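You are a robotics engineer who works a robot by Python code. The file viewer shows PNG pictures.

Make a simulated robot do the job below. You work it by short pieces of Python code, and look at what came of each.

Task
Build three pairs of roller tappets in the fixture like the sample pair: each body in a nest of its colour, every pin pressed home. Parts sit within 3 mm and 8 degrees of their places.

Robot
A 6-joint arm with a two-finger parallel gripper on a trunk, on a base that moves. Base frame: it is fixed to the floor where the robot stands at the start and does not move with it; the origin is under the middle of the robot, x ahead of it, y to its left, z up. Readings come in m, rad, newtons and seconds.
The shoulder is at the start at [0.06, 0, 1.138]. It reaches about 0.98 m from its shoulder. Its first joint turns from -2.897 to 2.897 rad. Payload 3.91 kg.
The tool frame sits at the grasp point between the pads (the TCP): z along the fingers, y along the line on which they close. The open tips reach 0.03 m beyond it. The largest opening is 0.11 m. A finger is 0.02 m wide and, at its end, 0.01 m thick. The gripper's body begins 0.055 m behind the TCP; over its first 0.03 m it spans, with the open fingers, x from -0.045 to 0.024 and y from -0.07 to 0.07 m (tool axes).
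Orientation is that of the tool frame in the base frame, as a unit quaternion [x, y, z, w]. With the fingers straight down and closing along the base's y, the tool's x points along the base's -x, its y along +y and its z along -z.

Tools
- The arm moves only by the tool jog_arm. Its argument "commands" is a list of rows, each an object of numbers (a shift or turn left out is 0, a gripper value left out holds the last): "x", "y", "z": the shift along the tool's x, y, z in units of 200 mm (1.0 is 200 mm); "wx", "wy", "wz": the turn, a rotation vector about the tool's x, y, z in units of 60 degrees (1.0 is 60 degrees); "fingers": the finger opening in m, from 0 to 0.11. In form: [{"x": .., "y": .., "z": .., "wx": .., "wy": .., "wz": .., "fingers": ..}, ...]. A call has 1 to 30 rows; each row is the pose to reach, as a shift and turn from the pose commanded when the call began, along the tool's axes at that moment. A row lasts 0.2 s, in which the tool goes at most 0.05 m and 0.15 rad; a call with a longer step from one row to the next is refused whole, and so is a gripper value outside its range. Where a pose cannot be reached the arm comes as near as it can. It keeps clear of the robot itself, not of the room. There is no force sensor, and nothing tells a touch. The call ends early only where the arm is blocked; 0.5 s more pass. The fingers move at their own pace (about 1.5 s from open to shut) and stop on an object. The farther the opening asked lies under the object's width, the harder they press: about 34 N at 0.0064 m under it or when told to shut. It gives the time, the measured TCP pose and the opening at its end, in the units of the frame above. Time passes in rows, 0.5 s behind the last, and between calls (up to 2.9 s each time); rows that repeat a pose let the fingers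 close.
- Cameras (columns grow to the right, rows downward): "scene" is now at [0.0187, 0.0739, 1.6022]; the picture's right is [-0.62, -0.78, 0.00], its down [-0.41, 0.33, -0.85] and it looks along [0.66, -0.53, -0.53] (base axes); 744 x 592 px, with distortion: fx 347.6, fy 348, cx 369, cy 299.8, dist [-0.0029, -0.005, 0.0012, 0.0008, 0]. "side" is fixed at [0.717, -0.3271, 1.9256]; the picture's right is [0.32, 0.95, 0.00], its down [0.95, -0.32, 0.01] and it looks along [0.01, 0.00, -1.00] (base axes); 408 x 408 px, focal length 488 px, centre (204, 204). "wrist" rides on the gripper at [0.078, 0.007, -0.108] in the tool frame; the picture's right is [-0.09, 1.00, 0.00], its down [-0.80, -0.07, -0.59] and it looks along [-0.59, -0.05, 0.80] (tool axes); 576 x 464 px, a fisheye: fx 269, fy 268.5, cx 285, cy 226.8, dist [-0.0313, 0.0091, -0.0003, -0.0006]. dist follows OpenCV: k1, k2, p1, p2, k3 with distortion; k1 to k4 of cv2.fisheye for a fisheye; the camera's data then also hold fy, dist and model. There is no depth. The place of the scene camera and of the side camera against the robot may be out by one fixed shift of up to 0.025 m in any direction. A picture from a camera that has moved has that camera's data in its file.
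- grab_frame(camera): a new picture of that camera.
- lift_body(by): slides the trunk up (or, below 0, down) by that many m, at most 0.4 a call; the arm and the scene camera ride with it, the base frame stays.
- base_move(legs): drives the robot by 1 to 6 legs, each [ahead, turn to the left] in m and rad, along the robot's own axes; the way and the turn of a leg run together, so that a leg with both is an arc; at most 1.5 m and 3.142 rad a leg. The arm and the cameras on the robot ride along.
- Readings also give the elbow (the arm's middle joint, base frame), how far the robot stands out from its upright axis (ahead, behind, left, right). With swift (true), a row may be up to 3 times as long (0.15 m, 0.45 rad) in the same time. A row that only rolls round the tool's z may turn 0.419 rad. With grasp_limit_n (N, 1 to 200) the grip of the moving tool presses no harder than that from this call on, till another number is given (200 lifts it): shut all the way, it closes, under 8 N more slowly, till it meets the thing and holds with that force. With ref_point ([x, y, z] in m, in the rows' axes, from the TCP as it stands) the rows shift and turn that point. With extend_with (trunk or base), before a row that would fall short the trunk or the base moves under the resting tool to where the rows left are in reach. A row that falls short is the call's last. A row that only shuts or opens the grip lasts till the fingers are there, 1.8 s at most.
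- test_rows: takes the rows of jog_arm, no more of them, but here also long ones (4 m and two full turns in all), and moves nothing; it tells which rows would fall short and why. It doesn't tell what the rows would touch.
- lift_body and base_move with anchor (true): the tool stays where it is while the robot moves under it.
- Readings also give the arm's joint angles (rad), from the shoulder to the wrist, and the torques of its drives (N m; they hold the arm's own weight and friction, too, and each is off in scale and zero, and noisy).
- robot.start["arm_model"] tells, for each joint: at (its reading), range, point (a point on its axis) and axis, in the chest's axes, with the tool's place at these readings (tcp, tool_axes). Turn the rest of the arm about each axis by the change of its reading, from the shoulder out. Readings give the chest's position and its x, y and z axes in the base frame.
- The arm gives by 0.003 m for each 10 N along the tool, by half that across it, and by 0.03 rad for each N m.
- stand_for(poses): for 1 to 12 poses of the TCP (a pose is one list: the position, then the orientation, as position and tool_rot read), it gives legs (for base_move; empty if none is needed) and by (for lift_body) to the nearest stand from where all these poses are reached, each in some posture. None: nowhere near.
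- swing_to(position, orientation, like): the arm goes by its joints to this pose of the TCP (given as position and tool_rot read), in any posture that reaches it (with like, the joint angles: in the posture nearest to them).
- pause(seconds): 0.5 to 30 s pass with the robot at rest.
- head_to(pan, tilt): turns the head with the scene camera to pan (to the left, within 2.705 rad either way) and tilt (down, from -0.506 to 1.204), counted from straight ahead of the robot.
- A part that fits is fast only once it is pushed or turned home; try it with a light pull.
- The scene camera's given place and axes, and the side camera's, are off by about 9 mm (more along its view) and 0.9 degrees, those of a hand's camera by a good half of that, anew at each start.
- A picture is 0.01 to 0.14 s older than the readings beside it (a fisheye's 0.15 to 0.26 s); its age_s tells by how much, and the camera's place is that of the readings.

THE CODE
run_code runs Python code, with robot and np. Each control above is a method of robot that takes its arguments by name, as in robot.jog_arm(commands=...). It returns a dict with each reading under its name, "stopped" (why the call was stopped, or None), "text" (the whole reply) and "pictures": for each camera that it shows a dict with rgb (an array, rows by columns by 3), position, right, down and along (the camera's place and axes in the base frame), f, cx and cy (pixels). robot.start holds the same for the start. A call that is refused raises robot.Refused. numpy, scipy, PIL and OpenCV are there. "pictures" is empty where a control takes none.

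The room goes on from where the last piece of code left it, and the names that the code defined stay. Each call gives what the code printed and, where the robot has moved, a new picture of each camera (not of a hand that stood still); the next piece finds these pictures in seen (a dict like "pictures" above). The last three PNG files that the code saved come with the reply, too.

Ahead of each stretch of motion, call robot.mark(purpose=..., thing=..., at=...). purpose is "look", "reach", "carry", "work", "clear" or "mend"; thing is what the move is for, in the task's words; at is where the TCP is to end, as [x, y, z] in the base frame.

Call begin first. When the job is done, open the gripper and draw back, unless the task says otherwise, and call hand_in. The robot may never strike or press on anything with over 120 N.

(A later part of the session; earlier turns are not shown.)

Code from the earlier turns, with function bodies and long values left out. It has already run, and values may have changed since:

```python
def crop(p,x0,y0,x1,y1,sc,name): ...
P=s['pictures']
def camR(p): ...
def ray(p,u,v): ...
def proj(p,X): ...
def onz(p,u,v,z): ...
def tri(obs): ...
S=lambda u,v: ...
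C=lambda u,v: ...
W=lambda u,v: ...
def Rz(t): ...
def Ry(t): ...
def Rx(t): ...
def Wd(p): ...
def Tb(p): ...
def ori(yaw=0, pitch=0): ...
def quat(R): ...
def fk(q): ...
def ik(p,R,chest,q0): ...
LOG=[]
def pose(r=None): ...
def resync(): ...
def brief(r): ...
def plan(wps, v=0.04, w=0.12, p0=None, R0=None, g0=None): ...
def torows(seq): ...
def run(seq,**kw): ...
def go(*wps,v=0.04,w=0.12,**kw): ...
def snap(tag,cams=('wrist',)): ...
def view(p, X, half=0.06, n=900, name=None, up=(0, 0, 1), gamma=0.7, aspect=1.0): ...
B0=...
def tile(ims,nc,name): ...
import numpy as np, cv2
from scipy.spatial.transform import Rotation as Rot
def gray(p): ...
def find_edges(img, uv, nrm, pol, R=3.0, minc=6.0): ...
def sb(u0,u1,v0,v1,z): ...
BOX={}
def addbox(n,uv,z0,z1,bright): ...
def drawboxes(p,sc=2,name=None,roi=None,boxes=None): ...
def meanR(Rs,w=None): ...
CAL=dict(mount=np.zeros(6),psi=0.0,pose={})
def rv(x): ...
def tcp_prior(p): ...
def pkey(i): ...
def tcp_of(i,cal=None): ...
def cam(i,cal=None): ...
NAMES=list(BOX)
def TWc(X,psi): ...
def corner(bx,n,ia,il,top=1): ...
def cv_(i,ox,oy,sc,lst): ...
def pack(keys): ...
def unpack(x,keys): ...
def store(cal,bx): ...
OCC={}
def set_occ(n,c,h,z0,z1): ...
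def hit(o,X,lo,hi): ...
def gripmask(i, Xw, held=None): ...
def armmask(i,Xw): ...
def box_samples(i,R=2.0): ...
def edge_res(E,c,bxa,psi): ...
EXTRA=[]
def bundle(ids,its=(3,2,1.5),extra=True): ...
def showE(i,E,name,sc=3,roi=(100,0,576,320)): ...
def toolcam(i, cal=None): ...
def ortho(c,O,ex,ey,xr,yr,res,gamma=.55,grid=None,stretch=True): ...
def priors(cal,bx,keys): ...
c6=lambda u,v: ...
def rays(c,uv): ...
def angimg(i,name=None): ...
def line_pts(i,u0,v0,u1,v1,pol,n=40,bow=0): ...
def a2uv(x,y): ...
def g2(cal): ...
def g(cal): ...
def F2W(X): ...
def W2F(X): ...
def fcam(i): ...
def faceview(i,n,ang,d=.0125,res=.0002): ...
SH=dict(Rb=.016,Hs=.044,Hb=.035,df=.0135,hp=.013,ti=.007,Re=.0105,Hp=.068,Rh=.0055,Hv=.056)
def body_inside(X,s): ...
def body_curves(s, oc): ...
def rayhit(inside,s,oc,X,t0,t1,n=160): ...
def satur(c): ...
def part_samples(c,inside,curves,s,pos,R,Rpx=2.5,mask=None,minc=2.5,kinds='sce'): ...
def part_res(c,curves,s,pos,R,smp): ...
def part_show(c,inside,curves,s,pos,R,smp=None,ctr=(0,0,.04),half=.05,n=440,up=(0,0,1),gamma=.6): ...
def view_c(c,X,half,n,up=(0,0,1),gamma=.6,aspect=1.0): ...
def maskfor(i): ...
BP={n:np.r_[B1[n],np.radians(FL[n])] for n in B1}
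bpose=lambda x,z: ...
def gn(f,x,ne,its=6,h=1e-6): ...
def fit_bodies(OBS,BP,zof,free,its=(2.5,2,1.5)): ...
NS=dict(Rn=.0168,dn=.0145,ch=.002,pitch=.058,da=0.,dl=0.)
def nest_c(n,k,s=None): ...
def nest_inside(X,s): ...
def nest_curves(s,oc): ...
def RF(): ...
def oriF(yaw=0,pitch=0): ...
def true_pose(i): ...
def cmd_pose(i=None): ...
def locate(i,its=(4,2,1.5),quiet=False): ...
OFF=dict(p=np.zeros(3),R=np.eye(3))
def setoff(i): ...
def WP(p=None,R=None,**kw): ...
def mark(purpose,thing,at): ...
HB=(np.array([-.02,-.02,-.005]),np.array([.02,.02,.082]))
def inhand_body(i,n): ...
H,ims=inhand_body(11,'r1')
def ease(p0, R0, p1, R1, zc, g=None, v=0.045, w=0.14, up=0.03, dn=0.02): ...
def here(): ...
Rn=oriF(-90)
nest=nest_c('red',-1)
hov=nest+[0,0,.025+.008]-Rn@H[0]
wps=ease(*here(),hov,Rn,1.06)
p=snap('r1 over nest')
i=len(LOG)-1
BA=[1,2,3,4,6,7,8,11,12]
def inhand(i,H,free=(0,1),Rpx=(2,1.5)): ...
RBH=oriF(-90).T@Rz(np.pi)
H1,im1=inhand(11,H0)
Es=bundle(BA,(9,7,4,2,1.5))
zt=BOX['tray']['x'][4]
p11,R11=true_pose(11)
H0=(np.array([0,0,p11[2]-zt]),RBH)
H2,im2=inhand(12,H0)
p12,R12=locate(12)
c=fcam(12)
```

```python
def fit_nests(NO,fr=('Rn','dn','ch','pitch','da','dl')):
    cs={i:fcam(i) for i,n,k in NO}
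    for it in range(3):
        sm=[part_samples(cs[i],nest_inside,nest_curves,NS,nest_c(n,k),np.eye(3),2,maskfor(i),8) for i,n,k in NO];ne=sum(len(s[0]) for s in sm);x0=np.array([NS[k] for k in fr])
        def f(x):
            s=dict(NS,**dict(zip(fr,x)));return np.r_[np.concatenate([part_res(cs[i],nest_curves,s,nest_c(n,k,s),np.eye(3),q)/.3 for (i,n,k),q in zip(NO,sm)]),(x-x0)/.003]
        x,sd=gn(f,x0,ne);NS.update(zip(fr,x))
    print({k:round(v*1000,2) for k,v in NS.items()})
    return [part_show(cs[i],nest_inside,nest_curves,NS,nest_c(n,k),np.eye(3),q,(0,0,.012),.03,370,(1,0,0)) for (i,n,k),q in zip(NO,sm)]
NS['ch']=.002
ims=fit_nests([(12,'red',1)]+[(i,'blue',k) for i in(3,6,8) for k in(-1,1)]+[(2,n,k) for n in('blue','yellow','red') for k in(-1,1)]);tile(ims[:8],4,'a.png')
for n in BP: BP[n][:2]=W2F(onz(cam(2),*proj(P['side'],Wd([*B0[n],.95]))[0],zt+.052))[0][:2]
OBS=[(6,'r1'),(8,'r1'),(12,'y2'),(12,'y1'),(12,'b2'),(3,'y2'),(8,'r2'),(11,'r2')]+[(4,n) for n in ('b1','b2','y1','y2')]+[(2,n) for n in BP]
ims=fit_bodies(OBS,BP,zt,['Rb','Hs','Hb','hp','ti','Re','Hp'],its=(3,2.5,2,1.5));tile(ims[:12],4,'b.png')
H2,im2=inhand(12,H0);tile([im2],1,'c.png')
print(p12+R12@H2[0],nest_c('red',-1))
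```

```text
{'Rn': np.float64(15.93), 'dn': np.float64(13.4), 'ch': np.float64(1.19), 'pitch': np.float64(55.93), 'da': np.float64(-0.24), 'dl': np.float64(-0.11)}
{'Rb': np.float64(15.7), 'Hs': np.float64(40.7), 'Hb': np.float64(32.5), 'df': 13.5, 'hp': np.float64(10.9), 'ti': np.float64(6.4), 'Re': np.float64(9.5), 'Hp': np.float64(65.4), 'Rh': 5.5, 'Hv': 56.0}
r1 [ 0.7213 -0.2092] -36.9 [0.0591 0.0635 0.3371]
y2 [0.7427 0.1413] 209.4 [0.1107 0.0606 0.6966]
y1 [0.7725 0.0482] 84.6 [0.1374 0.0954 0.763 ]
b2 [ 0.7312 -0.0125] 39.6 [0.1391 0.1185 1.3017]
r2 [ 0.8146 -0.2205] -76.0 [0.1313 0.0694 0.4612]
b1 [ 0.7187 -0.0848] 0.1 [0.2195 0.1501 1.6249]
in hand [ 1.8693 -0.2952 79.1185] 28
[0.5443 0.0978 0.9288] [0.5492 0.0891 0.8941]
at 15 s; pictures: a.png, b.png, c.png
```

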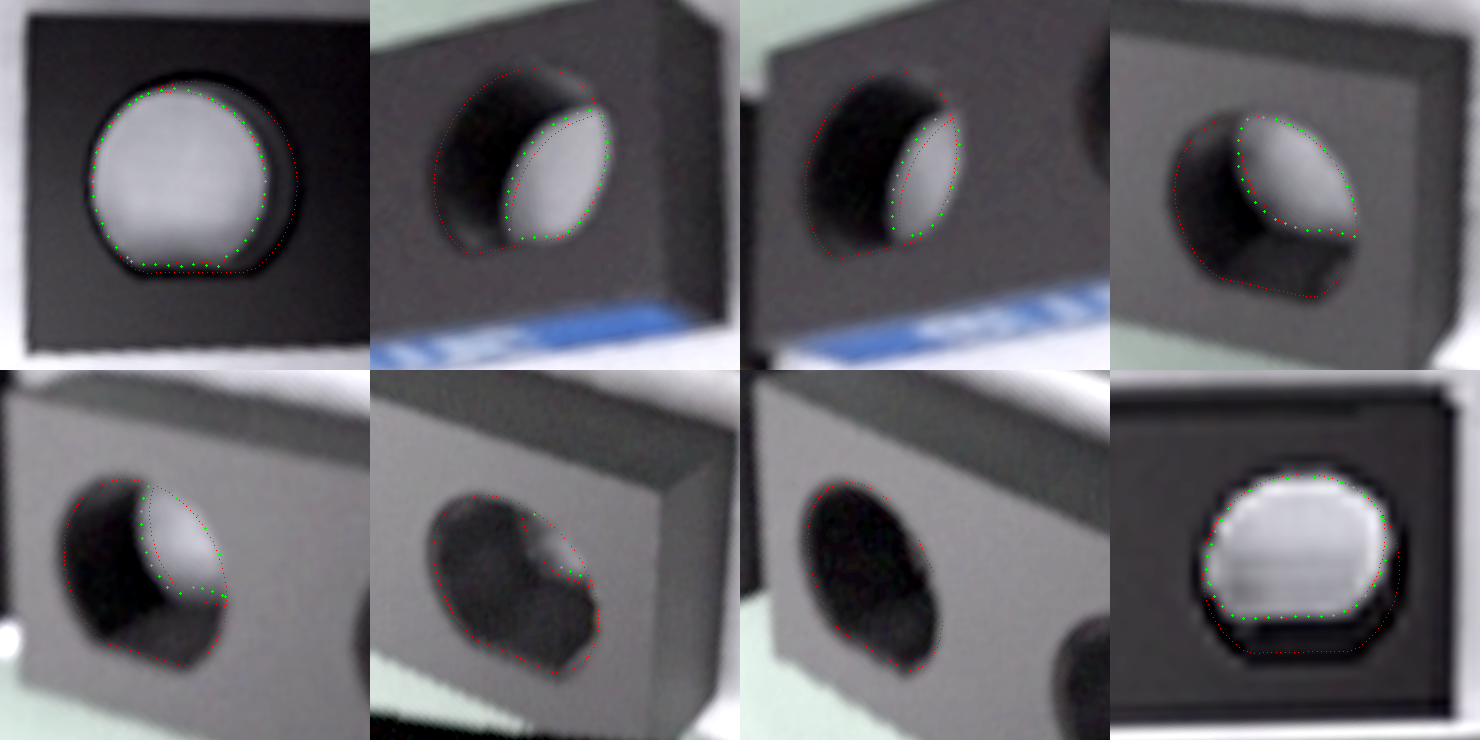

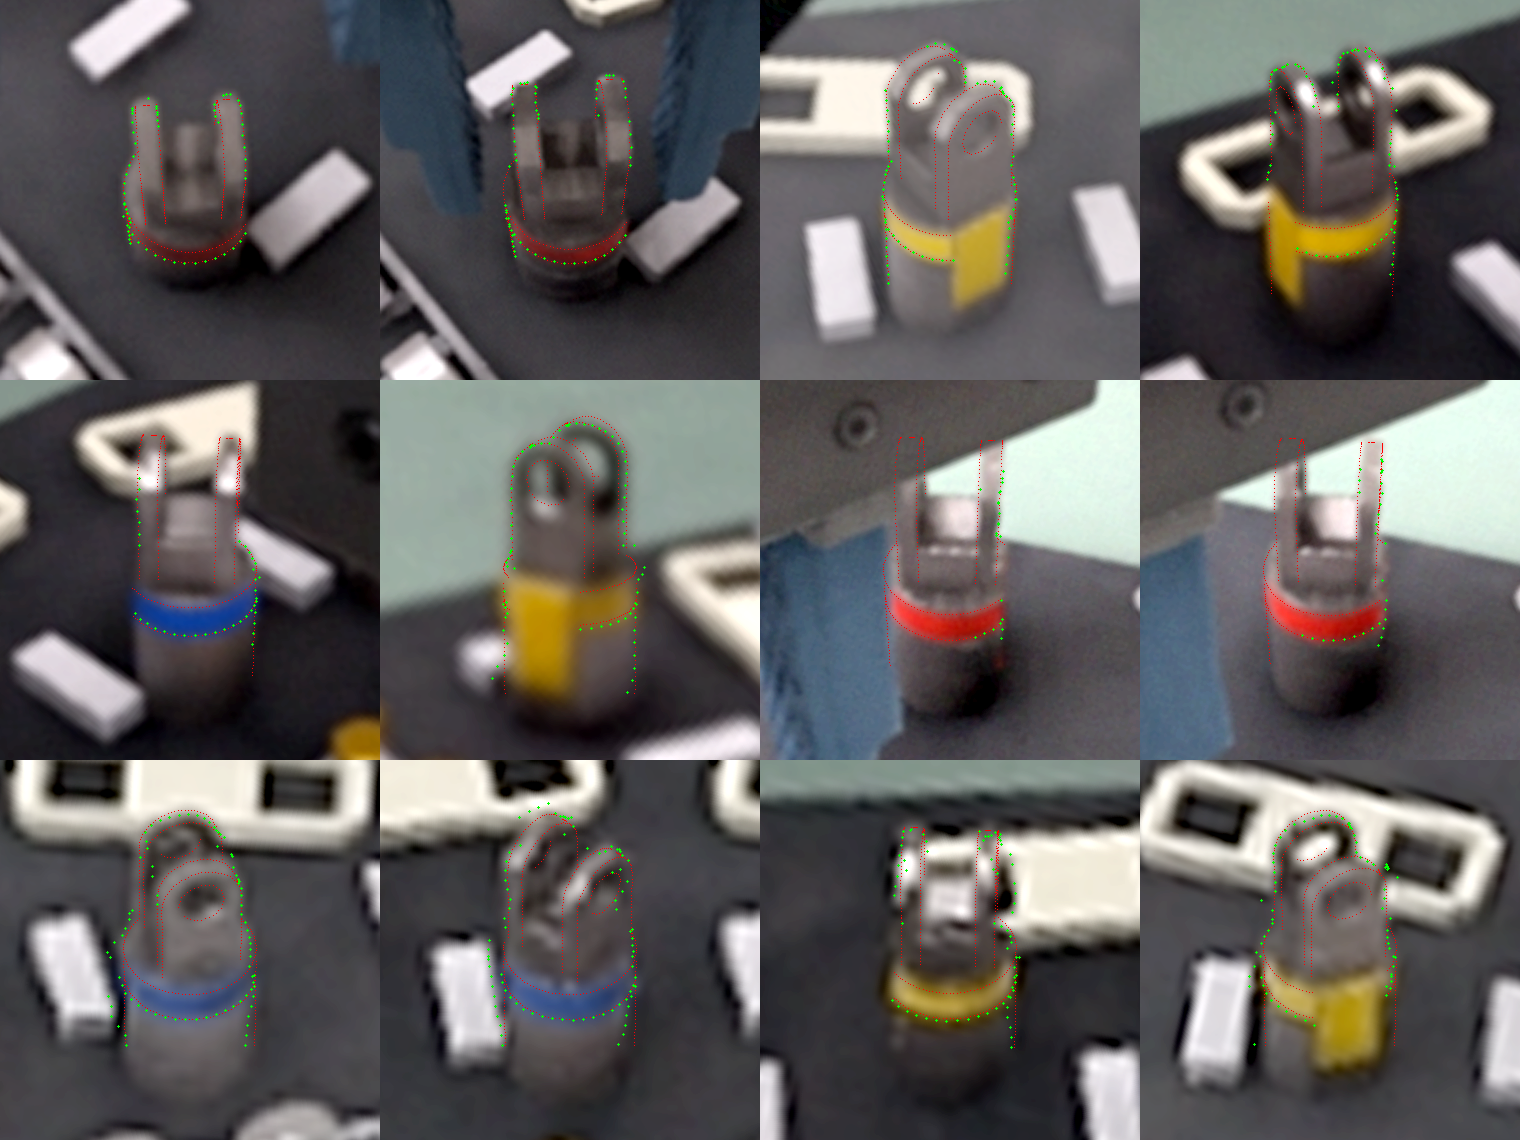

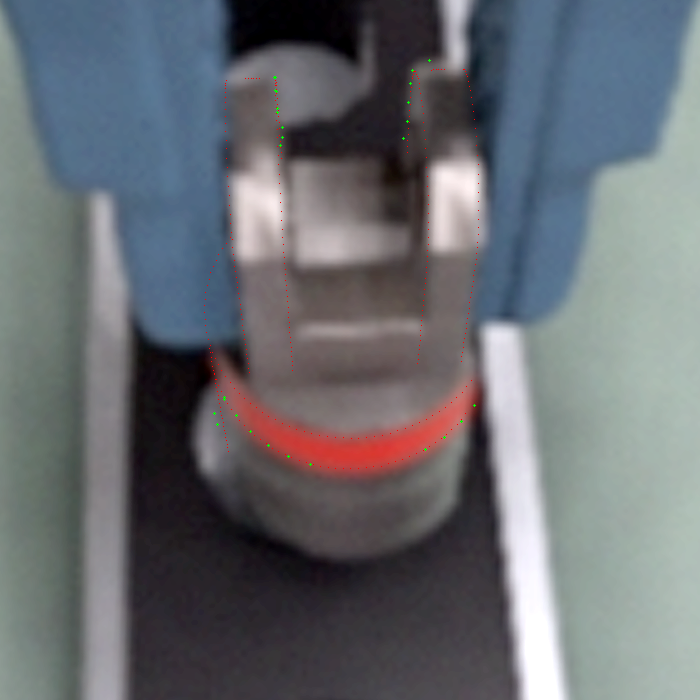

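```python
setoff(12);H=H2
nest=nest_c('red',-1);ztop=BOX['red']['x'][4]
seat=nest-Rn@H[0]
mark('carry','red body',seat)
r=go(WP(seat+[0,0,ztop-nest[2]+.003],Rn,n=2))
p=snap('r1 at mouth');i=len(LOG)-1;p['held']=HB
pp,RR=locate(i);print('foot - nest',(pp+RR@H[0]-nest)*1000,'tilt',np.degrees(Rot.from_matrix(RR@Rn.T).as_rotvec()))
c=fcam(i)
tile([part_show(c,nest_inside,nest_curves,NS,nest,np.eye(3),None,(0,0,.02),.035,700,(0,0,1))],1,'a.png')
```

```text
t 15.4 tcp(T) [0.5494 0.0844 0.9994] err mm [-2.6  1.7 -1.1] rot err deg [-0.13  0.11 -0.03] grip 0.0215 stopped None q [0.223, 0.414, 0.0, 2.129, -0.002, 0.592, 1.672] tq [-0.62, -25.68, 0.08, -6.09, 0.09, -0.01, 0.01]
pic 13 r1 at mouth wrist
loc 13 n 322 med 0.07 tcp [0.5496 0.086  0.9988] true-cmd mm [-2.9   2.54 -1.71] deg [0.21 0.43 0.35] true-read [-0.5  0.8 -1.1  5.9  8.   5.4] sd [0.07 0.1  0.09]
foot - nest [-0.1991 -1.0338 25.5668] tilt [0.1486 0.2338 0.0293]
at 15 s; pictures: scene, wrist, side, a.png
```

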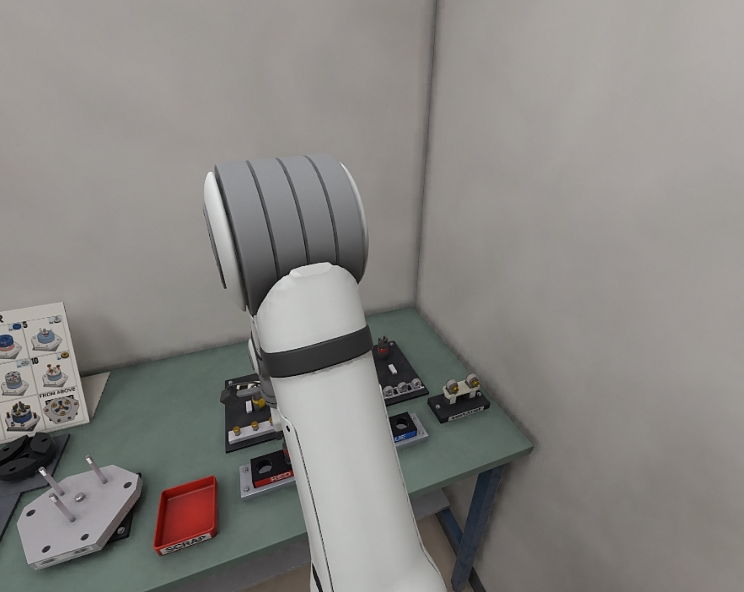

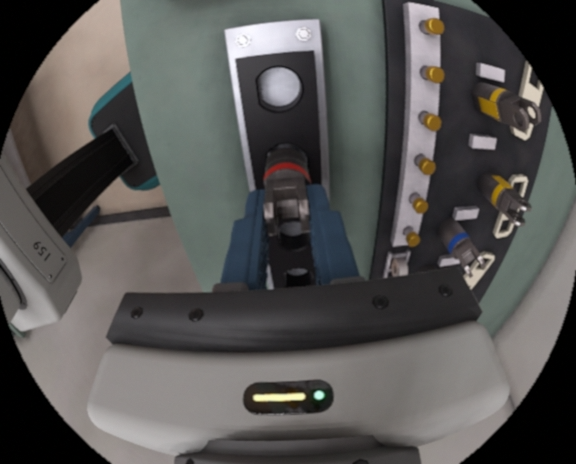

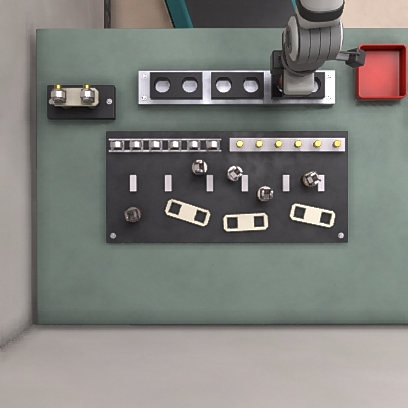

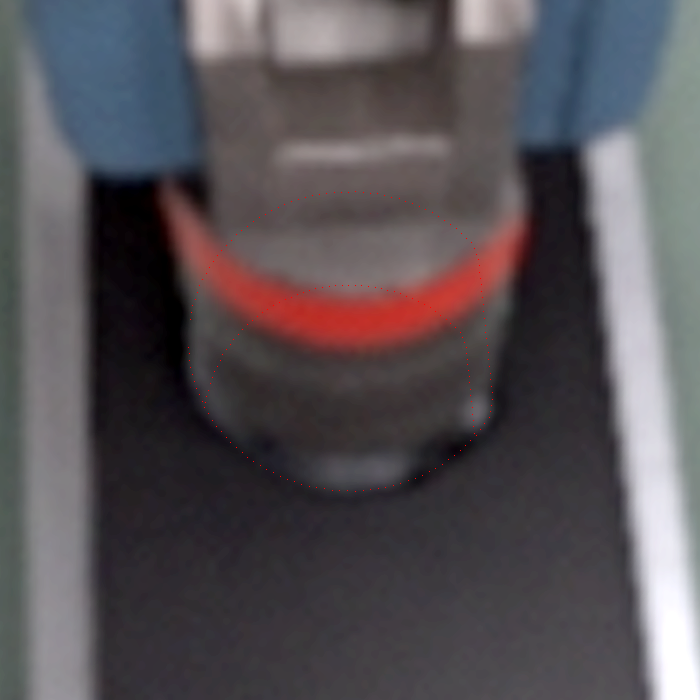

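```python
setoff(13)
r=go(WP(seat+[0,0,.018],Rn,v=.004),WP(seat+[0,0,.004],v=.007),WP(seat+[0,0,0.0],v=.002))
p=snap('r1 seated');i=len(LOG)-1;p['held']=HB
pp,RR=locate(i);print('foot - nest',(pp+RR@H[0]-nest)*1000,'tilt',np.degrees(Rot.from_matrix(RR@Rn.T).as_rotvec()))
H3,im=inhand(i,H);tile([im],1,'a.png')
```

```text
t 17.1 tcp(T) [0.5508 0.0848 0.9751] err mm [-1.   0.8  0.2] rot err deg [ 0.24  0.08 -0.22] grip 0.0215 stopped None q [0.216, 0.469, 0.0, 2.133, -0.01, 0.536, 1.688] tq [-0.96, -27.45, 0.2, -6.92, 0.39, -1.07, -0.14]
pic 14 r1 seated wrist
loc 14 n 328 med 0.10 tcp [0.5508 0.0865 0.9737] true-cmd mm [-1.63  1.81 -1.22] deg [0.23 0.65 0.39] true-read [-0.2 -0.1 -0.8  6.8  5.4  3.9] sd [0.06 0.07 0.08]
foot - nest [ 0.9584 -0.699   0.499 ] tilt [0.0226 0.2247 0.0346]
in hand [ 1.9934 -0.5927 79.1185] 32
at 17 s; pictures: scene, wrist, side, a.png
```

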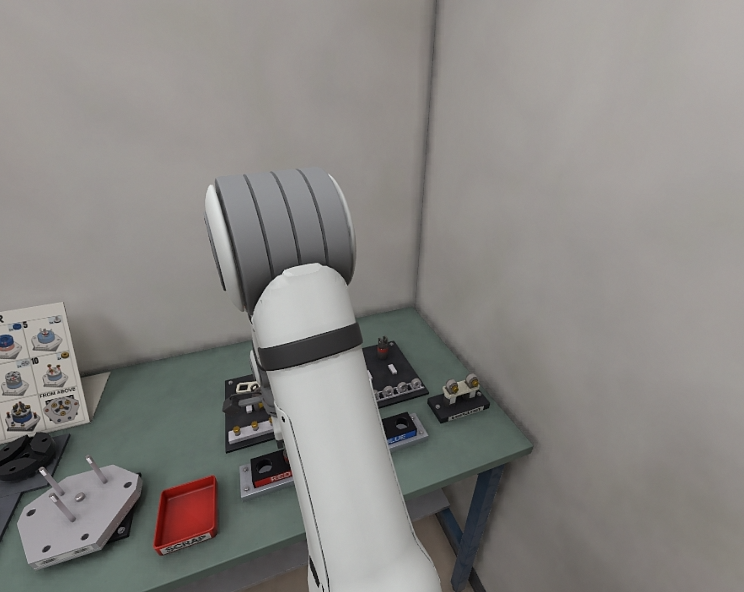

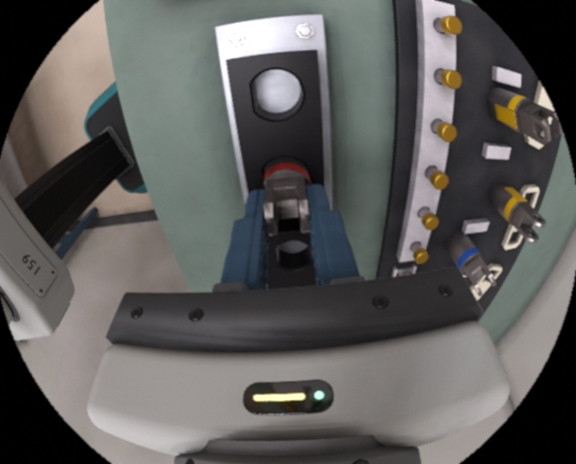

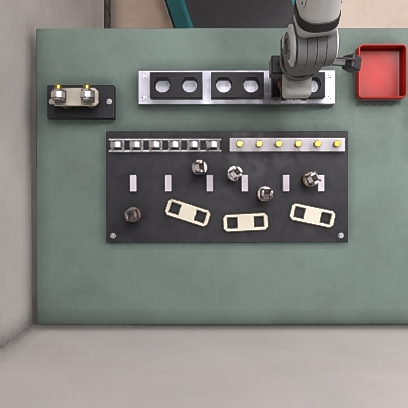

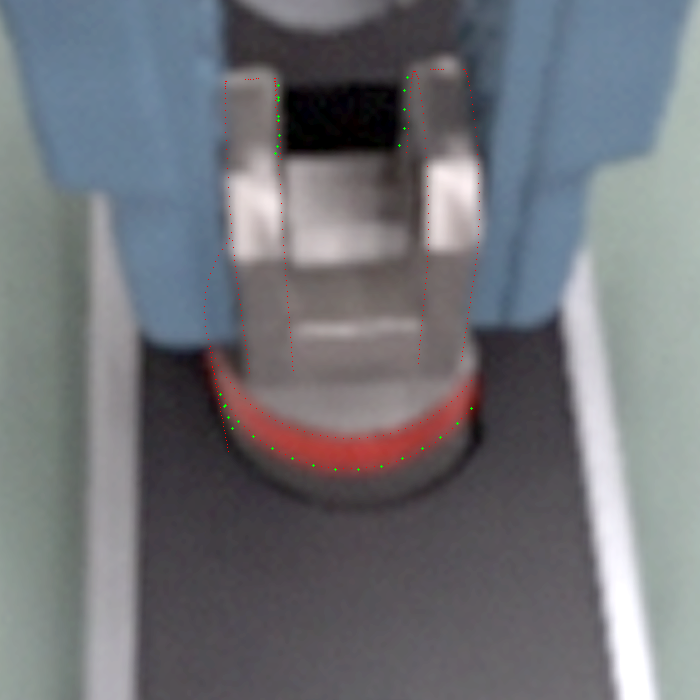

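```python
OFFS=[]
def addoff(i):
    p,R=true_pose(i);pc,Rc=cmd_pose(i);OFFS.append((p,p-pc,Rot.from_matrix(R@Rc.T).as_rotvec()))
def guessoff(p):
    w=np.array([1/(np.linalg.norm((o[0]-p)*[1,1,.5])+.03)**4 for o in OFFS]);w/=w.sum()
    return sum(a*o[1] for a,o in zip(w,OFFS)),rv(sum(a*o[2] for a,o in zip(w,OFFS))*[1,1,1])
def travel(p1,R1,zc,g=None,pre=(),**kw):
    # arc from the commanded pose to the true pose p1,R1, using the offset expected there
    o=guessoff(np.array(p1));pc,Rc=cmd_pose()
    for wp in pre:
        if wp.get('p') is not None: pc=W2F(Wd(wp['p']))[0]
        if wp.get('R') is not None: Rc=RF().T@wp['R']
    OFF['p'],OFF['R']=o
    wps=list(pre)+ease(pc+OFF['p'],OFF['R']@Rc,p1,R1,zc,g,**kw)
    return go(*wps)
for j in(3,6,8,11,12,13): 
    locate(j,quiet=True);addoff(j)
set_occ('r1',nest_c('red',-1),(.017,.017),.894,.971)
GY=dict(r2=90,b1=90,b2=-90,y1=-90,y2=90)   # gripper yaw relative to the flat
def gyaw(n): return (np.degrees(BP[n][2])+GY[n]+180)%360-180
print({n:gyaw(n) for n in GY})
def hover_body(n,pre):
    tgt=np.r_[BP[n][:2],zt+.080]
    mark('reach',dict(r='red',b='blue',y='yellow')[n[0]]+' body',tgt)
    travel(tgt+[0,0,.035],oriF(gyaw(n)),1.03,pre=pre)
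    snap('hover '+n);i=len(LOG)-1;locate(i,(6,3,1.5));addoff(i);setoff(i)
    ims=fit_bodies([(i,n)],BP,zt,[]);tile(ims,1,'a.png');return i
def release(g,thing,up=.03):
    p,R=here();mark('clear',thing,p+[0,0,up]);return go(dict(g=g,n=2),WP(p+[0,0,up],v=.015))
setoff(14)
release(.04,'red body')
i=hover_body('r2',[])
```

```text
{'r2': np.float64(14.02321589128772), 'b1': np.float64(90.13853652794802), 'b2': np.float64(-50.437961543990184), 'y1': np.float64(-5.358853183952306), 'y2': np.float64(-60.60814371301797)}
t 18.8 tcp(T) [0.5509 0.085  1.0038] err mm [-0.9  1.1 -1.1] rot err deg [ 0.24  0.08 -0.22] grip 0.0396 stopped None q [0.216, 0.408, 0.0, 2.119, -0.01, 0.611, 1.686] tq [-0.59, -23.85, 0.08, -5.54, 0.15, 0.0, 0.01]
t 22.5 tcp(T) [ 0.8148 -0.2187  0.9966] err mm [-0.9  0.6 -1.2] rot err deg [ 0.08 -0.14 -0.01] grip 0.0396 stopped None q [0.681, 1.14, 0.0, 0.717, 0.003, 1.281, -0.602] tq [-0.05, -43.54, 0.14, -8.05, 0.08, -0.12, 0.0]
pic 15 hover r2 wrist
loc 15 n 139 med 0.12 tcp [ 0.813  -0.2176  0.9974] true-cmd mm [-1.3   2.8  -0.43] deg [-0.11 -0.1   0.09] true-read [ 0.5  2.3  1.  -1.5  1.6  1.6] sd [0.21 0.14 0.14]
{'Rb': np.float64(15.7), 'Hs': np.float64(40.7), 'Hb': np.float64(32.5), 'df': 13.5, 'hp': np.float64(10.9), 'ti': np.float64(6.4), 'Re': np.float64(9.5), 'Hp': np.float64(65.4), 'Rh': 5.5, 'Hv': 56.0}
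r2 [ 0.8149 -0.2207] -77.2 [0.1005 0.0514 0.5067]
at 22 s; pictures: scene, wrist, side, a.png
```

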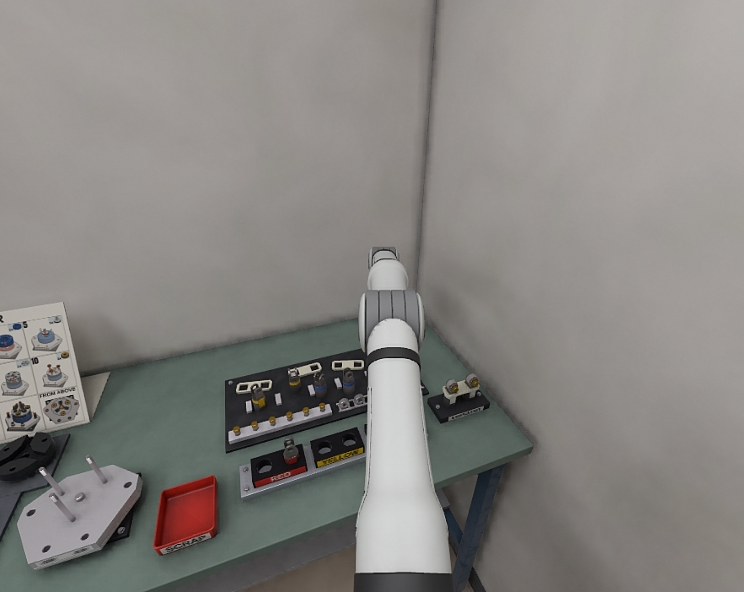

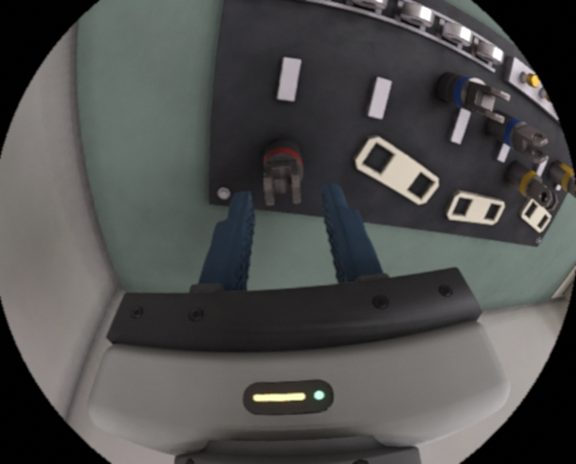

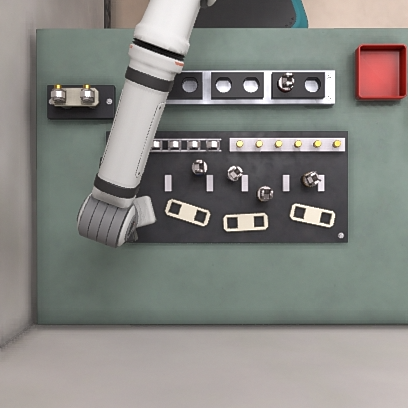

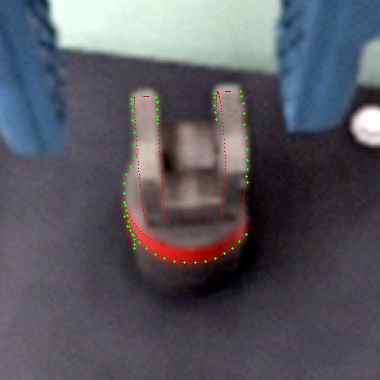

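```python
CN=dict(r='red',b='blue',y='yellow')
def pick_body(n):
    tgt=np.r_[BP[n][:2],zt+.080];mark('reach',CN[n[0]]+' body',tgt)
    r=go(WP(tgt+[0,0,.022],oriF(gyaw(n))),WP(tgt+[0,0,.006],v=.016),WP(tgt),dict(g=0.0,n=3))
    p=snap('closed '+n);i=len(LOG)-1;p['held']=HB;pp,RR=locate(i);addoff(i);setoff(i);OCC.pop(n,None)
    Rb=oriF(GY[n]).T;pos=RR.T@(np.r_[BP[n][:2],zt]-pp);print('predicted',pos*1000);pos[1]=-.0003*np.sign(GY[n])
    H,im=inhand(i,(pos,Rb));return H,im,r['grip_width']
def carry_body(n,k,H):
    nest=nest_c(CN[n[0]],k);Rn=Rz(np.pi)@H[1].T;seat=nest-Rn@H[0];mark('carry',CN[n[0]]+' body',seat)
    travel(seat+[0,0,.0246+.006],Rn,1.06)
    p=snap(n+' at mouth');i=len(LOG)-1;p['held']=HB;pp,RR=locate(i,(6,3,1.5));addoff(i);setoff(i)
    H,im=inhand(i,H);print('foot - nest',(pp+RR@H[0]-nest)*1000)
    return H,[im,part_show(fcam(i),nest_inside,nest_curves,NS,nest,np.eye(3),None,(0,0,.02),.035,700,(0,0,1))]
def seat_body(n,k,H,bias=(0,0,0)):
    nest=nest_c(CN[n[0]],k);Rn=Rz(np.pi)@H[1].T;seat=nest-Rn@H[0]+np.array(bias);mark('carry',CN[n[0]]+' body',seat)
    r=go(WP(seat+[0,0,.026],Rn),WP(seat+[0,0,.018],v=.004),WP(seat+[0,0,.003],v=.008),WP(seat))
    p=snap(n+' seated');i=len(LOG)-1;p['held']=HB;pp,RR=locate(i);setoff(i)
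    H3,im=inhand(i,H);e=(pp+RR@H3[0]-nest)*1000;print('foot - nest',e);set_occ(n,nest,(.017,.017),.894,.971);return e,im
H,im,gw=pick_body('r2')
if abs(gw-.0215)<.0012:
    H,ims=carry_body('r2',1,H);tile(ims,2,'a.png')
else: tile([im],1,'a.png')
```

```text
t 24.5 tcp(T) [ 0.8159 -0.2212  0.9629] err mm [-1.8  1.2  0.4] rot err deg [-0.32  0.17  0.04] grip 0.0218 stopped None q [0.682, 1.194, 0.0, 0.702, 0.003, 1.251, -0.586] tq [0.23, -42.91, 0.1, -8.12, 0.09, -0.06, -0.04]
pic 16 closed r2 wrist
loc 16 n 153 med 0.09 tcp [ 0.8146 -0.2208  0.9616] true-cmd mm [-1.61  2.7  -0.89] deg [0.02 0.14 0.06] true-read [ 0.4  1.3 -0.5 -4.2  0.4  1.4] sd [0.13 0.1  0.12]
predicted [-0.6214 -0.2079 79.5428]
in hand [-0.6792 -0.685  79.5428] 35
t 28.4 tcp(T) [0.55   0.1429 1.0041] err mm [-1.9  1.2 -0.6] rot err deg [ 0.03  0.08 -0.2 ] grip 0.0218 stopped None q [0.089, 0.424, 0.0, 2.096, -0.005, 0.616, 1.808] tq [0.06, -25.21, 0.01, -6.7, 0.24, -0.12, -0.08]
pic 17 r2 at mouth wrist
loc 17 n 235 med 0.08 tcp [0.5494 0.1449 1.0029] true-cmd mm [-3.43  2.55 -1.83] deg [0.05 0.16 0.43] true-read [-1.2  2.1 -0.5  1.3  3.2  3.9] sd [0.11 0.14 0.1 ]
in hand [-0.7335 -0.6009 79.5428] 32
foot - nest [-0.2028 -0.885  29.2114]
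at 28 s; pictures: scene, wrist, side, a.png
```

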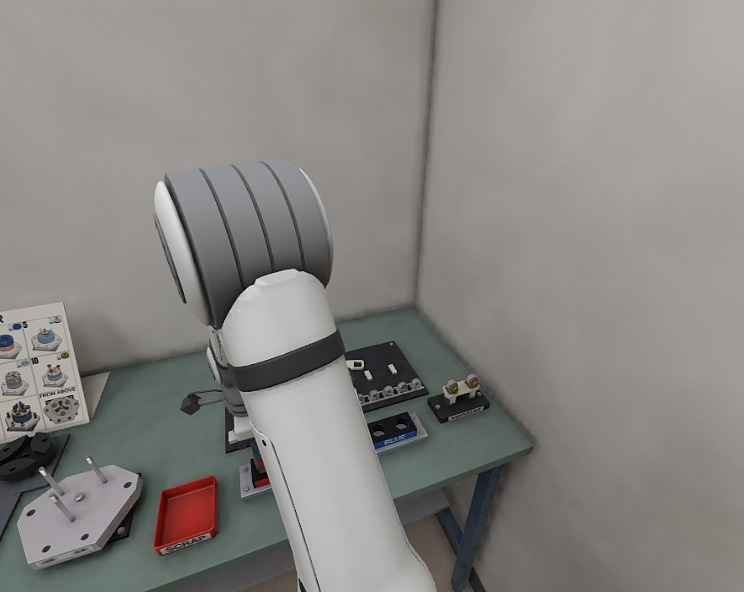

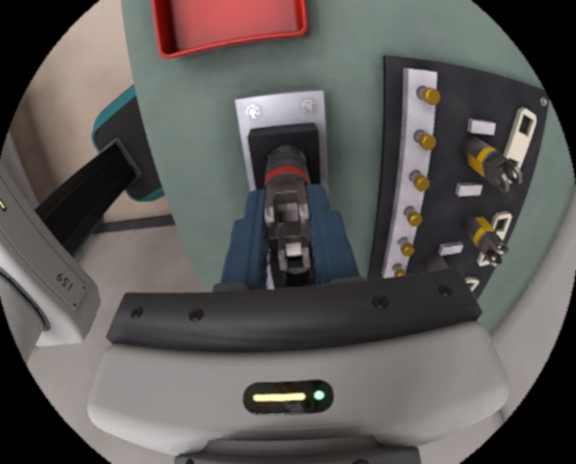

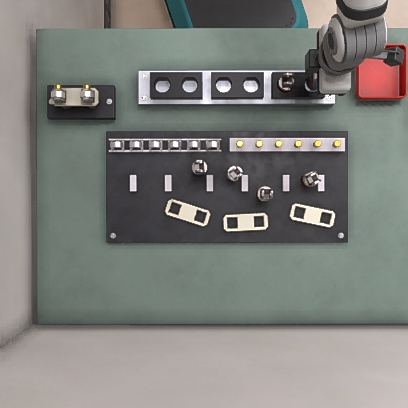

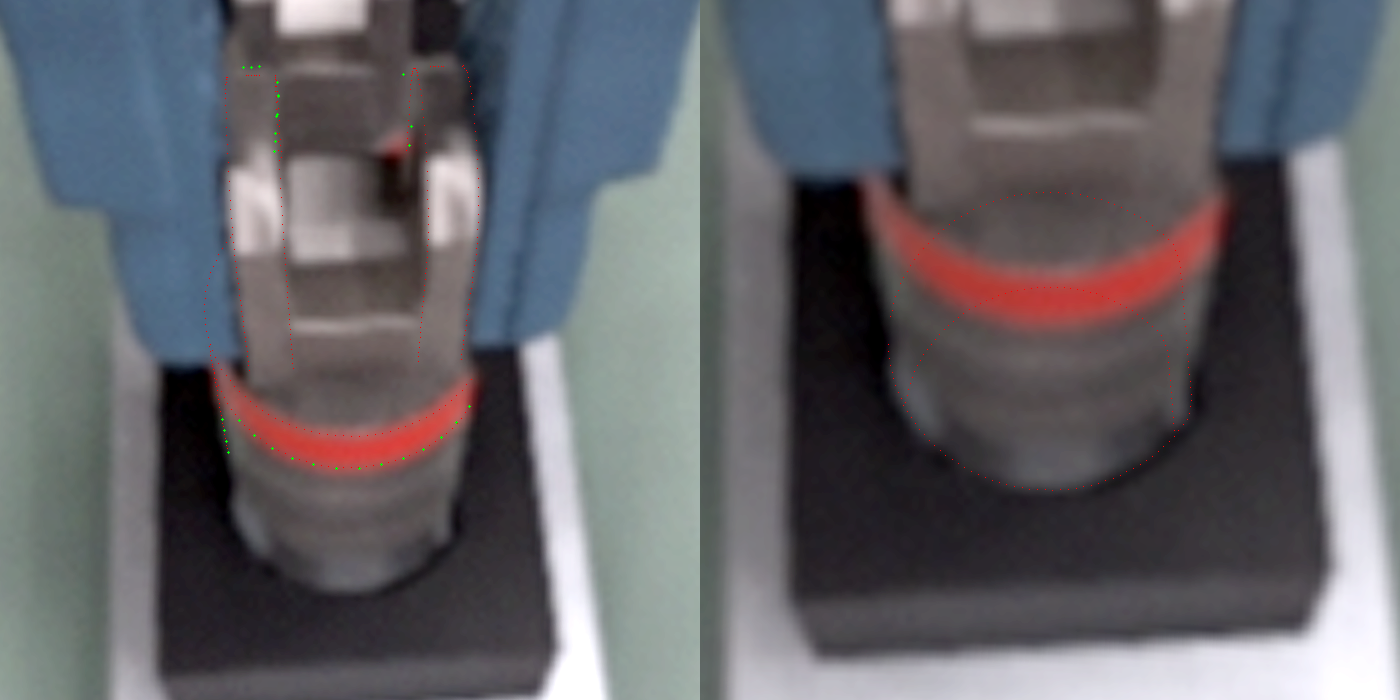

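```python
e,im=seat_body('r2',1,H,(-.0007,0,0))
if abs(e[2])<1.8:
    release(.04,'red body')
    i=hover_body('y2',[])
else: tile([im],1,'a.png')
```

```text
t 29.8 tcp(T) [0.5493 0.1431 0.975 ] err mm [-2.3  0.6 -0.5] rot err deg [-0.04  0.33 -0.3 ] grip 0.0218 stopped None q [0.094, 0.483, 0.0, 2.105, 0.005, 0.55, 1.796] tq [1.96, -26.31, 0.08, -6.56, -0.11, -0.3, -0.09]
pic 18 r2 seated wrist
loc 18 n 235 med 0.09 tcp [0.5501 0.1443 0.9759] true-cmd mm [-2.48  1.12  0.45] deg [0.22 0.13 0.56] true-read [-0.3  0.2  1.1 -0.7  3.   5.7] sd [0.09 0.11 0.09]
in hand [-0.7519 -0.5791 79.5428] 35
foot - nest [ 0.3124 -1.2155  2.2849]
at 30 s; pictures: scene, wrist, side, a.png
```

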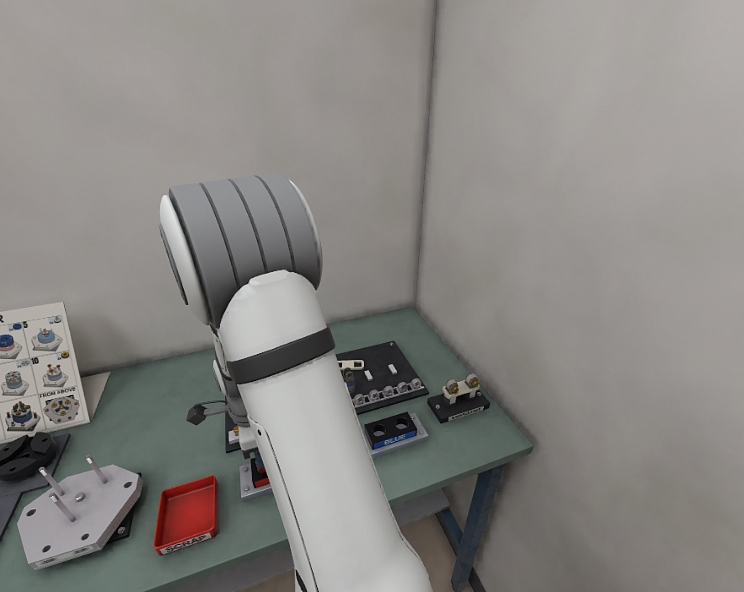

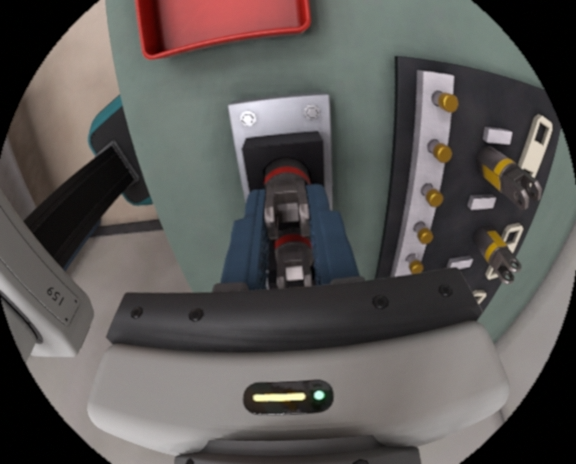

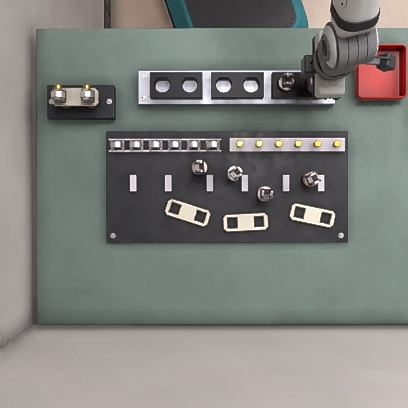

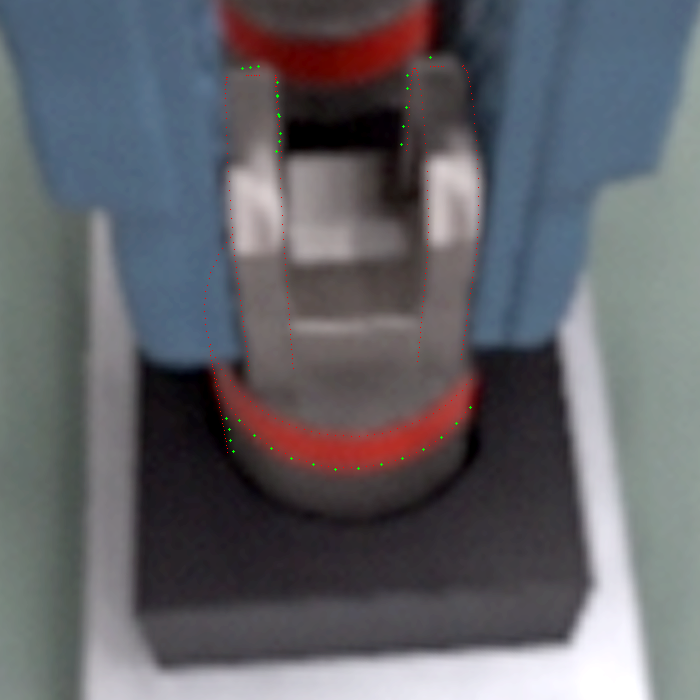

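```python
p,R=here();r=go(WP(p+[0,0.0005,-.0025]))
release(.04,'red body')
i=hover_body('y2',[])
```

```text
t 30.5 tcp(T) [0.5508 0.1437 0.9731] err mm [-0.8  0.7  0.1] rot err deg [-0.07  0.17 -0.39] grip 0.0218 stopped None q [0.093, 0.487, 0.0, 2.107, 0.0, 0.541, 1.799] tq [1.36, -26.54, 0.0, -5.56, -0.11, -0.17, -0.08]
t 32.2 tcp(T) [0.5499 0.1443 1.003 ] err mm [-1.7  1.3  0. ] rot err deg [-0.07  0.17  0.11] grip 0.0393 stopped None q [0.089, 0.426, 0.0, 2.096, 0.0, 0.614, 1.812] tq [-0.05, -23.63, 0.05, -6.16, 0.16, 0.0, -0.03]
t 34.3 tcp(T) [0.744  0.1401 0.9958] err mm [-0.4  0.8 -2.3] rot err deg [ 0.1  -0.08  0.08] grip 0.0393 stopped None q [0.164, 0.806, 0.0, 1.391, -0.002, 0.941, 1.22] tq [-0.44, -36.5, 0.03, -7.11, 0.13, -0.16, 0.01]
pic 19 hover y2 wrist
loc 19 n 375 med 0.11 tcp [0.7449 0.1434 0.9954] true-cmd mm [-0.48  4.71 -2.71] deg [-0.31  0.04  0.27] true-read [ 0.6  3.4 -1.2 -3.6  1.7  6.1] sd [0.12 0.13 0.07]
{'Rb': np.float64(15.7), 'Hs': np.float64(40.7), 'Hb': np.float64(32.5), 'df': 13.5, 'hp': np.float64(10.9), 'ti': np.float64(6.4), 'Re': np.float64(9.5), 'Hp': np.float64(65.4), 'Rh': 5.5, 'Hv': 56.0}
y2 [0.7424 0.141 ] 206.5 [0.0666 0.0918 0.5169]
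at 34 s; pictures: scene, wrist, side, a.png
```

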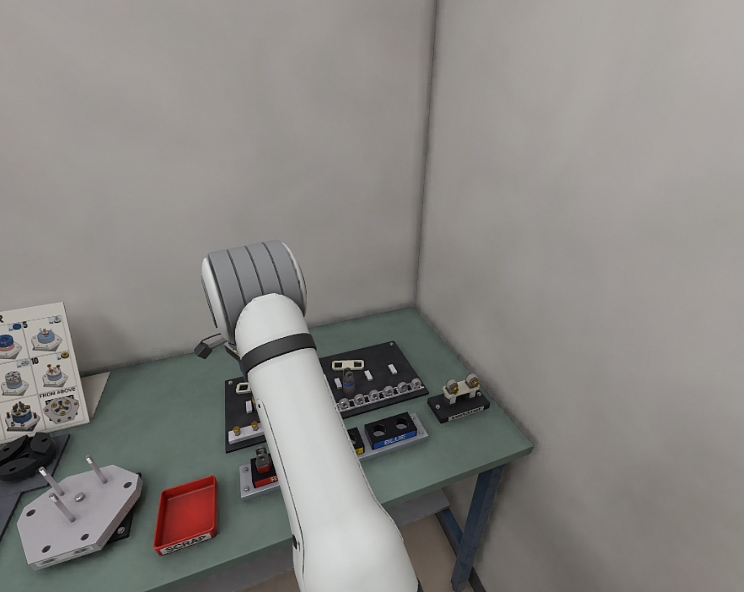

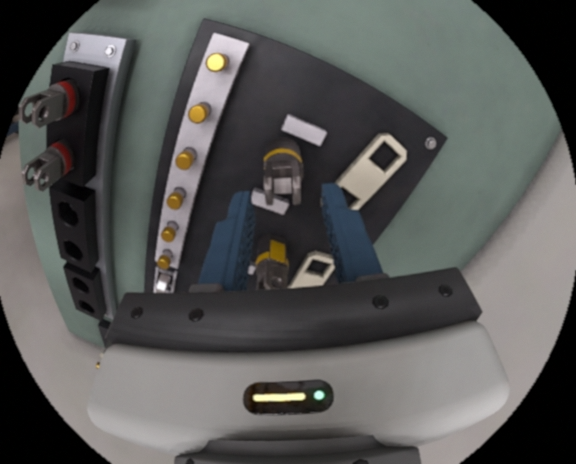

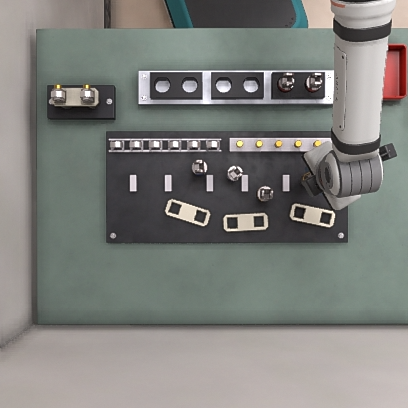

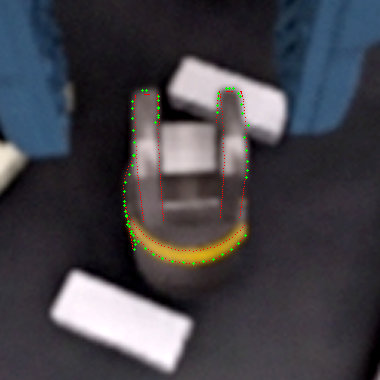

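```python
def bundle(ids,its=(1.5,),verbose=True):
    keys=list(dict.fromkeys(pkey(i) for i in ids));o=7+5*len(NAMES)
    for k in keys: CAL['pose'].setdefault(k,np.zeros(6))
    for R_ in its:
        Es={i:box_samples(i,R_) for i in ids};ne=sum(len(e) for e in Es.values());st=dict(zip(ids,np.cumsum([0]+[len(Es[i]) for i in ids])))
        def fe(x,i):
            cal,bx=unpack(x,keys);return edge_res(Es[i],cam(i,cal),np.array([bx[n] for n in NAMES]),cal['psi'])/.35
        def fp(x):
            cal,bx=unpack(x,keys);return np.r_[np.concatenate([g_(cal) for g_ in EXTRA]),priors(cal,bx,keys)]
        f=lambda x:np.r_[np.concatenate([fe(x,i) for i in ids]),fp(x)]
        x=pack(keys);r0=f(x);J=np.zeros((len(r0),len(x)))
        for j in range(len(x)):
            y=x.copy();y[j]+=1e-6;J[ne:,j]=(fp(y)-r0[ne:])/1e-6
            cal,bx=unpack(y,keys);bxa=np.array([bx[n] for n in NAMES])
            for i in ids:
                if j>=o and keys[(j-o)//6]!=pkey(i): continue
                sl=slice(st[i],st[i]+len(Es[i]));J[sl,j]=(edge_res(Es[i],cam(i,cal),bxa,cal['psi'])/.35-r0[sl])/1e-6
        for it in range(5):
            r0=f(x);w=np.ones(len(r0));w[:ne]=1/np.sqrt(1+r0[:ne]**2);Jw=J*w[:,None];x=x-np.linalg.solve(Jw.T@Jw,Jw.T@(r0*w))
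        store(*unpack(x,keys))
    bxa=np.array([BOX[n]['x'] for n in NAMES]);sd=np.sqrt(np.diag(np.linalg.inv(Jw.T@Jw)))
    if verbose:
        for i in ids: print(i,LOG[i]['cam'],len(Es[i]),'med px %.2f'%np.median(np.abs(edge_res(Es[i],cam(i),bxa,CAL['psi']))),np.round(CAL['pose'][pkey(i)]*1000,1))
    print('mount',CAL['mount']*1000,'sd',sd[:6]*1000,'psi',np.degrees(CAL['psi']))
    for j,n in enumerate(NAMES):
        if n in('fix','blue','yellow','red','tray','strip'): print(n,BOX[n]['x'],np.round(sd[7+5*j:12+5*j]*1000,1))
    return Es
H,im,gw=pick_body('y2')
if abs(gw-.0215)<.0012:
    H,ims=carry_body('y2',1,H);tile(ims,2,'a.png')
else: tile([im],1,'a.png')
```

```text
t 36.4 tcp(T) [0.7423 0.1349 0.9652] err mm [ 0.4 -2.   0.4] rot err deg [ 0.07  0.14 -0.21] grip 0.0215 stopped None q [0.176, 0.843, 0.0, 1.415, 0.012, 0.881, 1.246] tq [0.02, -35.92, 0.03, -6.67, 0.09, 0.17, -0.04]
pic 20 closed y2 wrist
loc 20 n 389 med 0.12 tcp [0.7419 0.1378 0.9649] true-cmd mm [-0.9   1.5   0.08] deg [-0.05  0.11  0.39] true-read [-0.5  3.3 -0.6 -2.6  1.4  3.3] sd [0.09 0.08 0.05]
predicted [ 2.3019  1.7388 82.8087]
in hand [ 2.2802 -0.6155 82.8087] 36
t 38.9 tcp(T) [0.5515 0.0141 1.0089] err mm [-1.1  0.1  0.4] rot err deg [-0.11  0.12 -0.05] grip 0.0216 stopped None q [0.382, 0.396, 0.0, 2.124, 0.002, 0.616, 1.513] tq [-0.13, -25.73, 0.11, -6.66, 0.17, 0.07, -0.08]
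pic 21 y2 at mouth wrist
loc 21 n 286 med 0.07 tcp [0.5523 0.0163 1.0091] true-cmd mm [-0.5   1.61  0.66] deg [0.14 0.14 0.18] true-read [0.2 1.2 0.9 1.2 3.1 2.3] sd [0.1  0.16 0.11]
in hand [ 2.3503 -0.6949 82.8087] 40
foot - nest [ 2.546  -1.2538 32.2116]
at 39 s; pictures: scene, wrist, side, a.png
```

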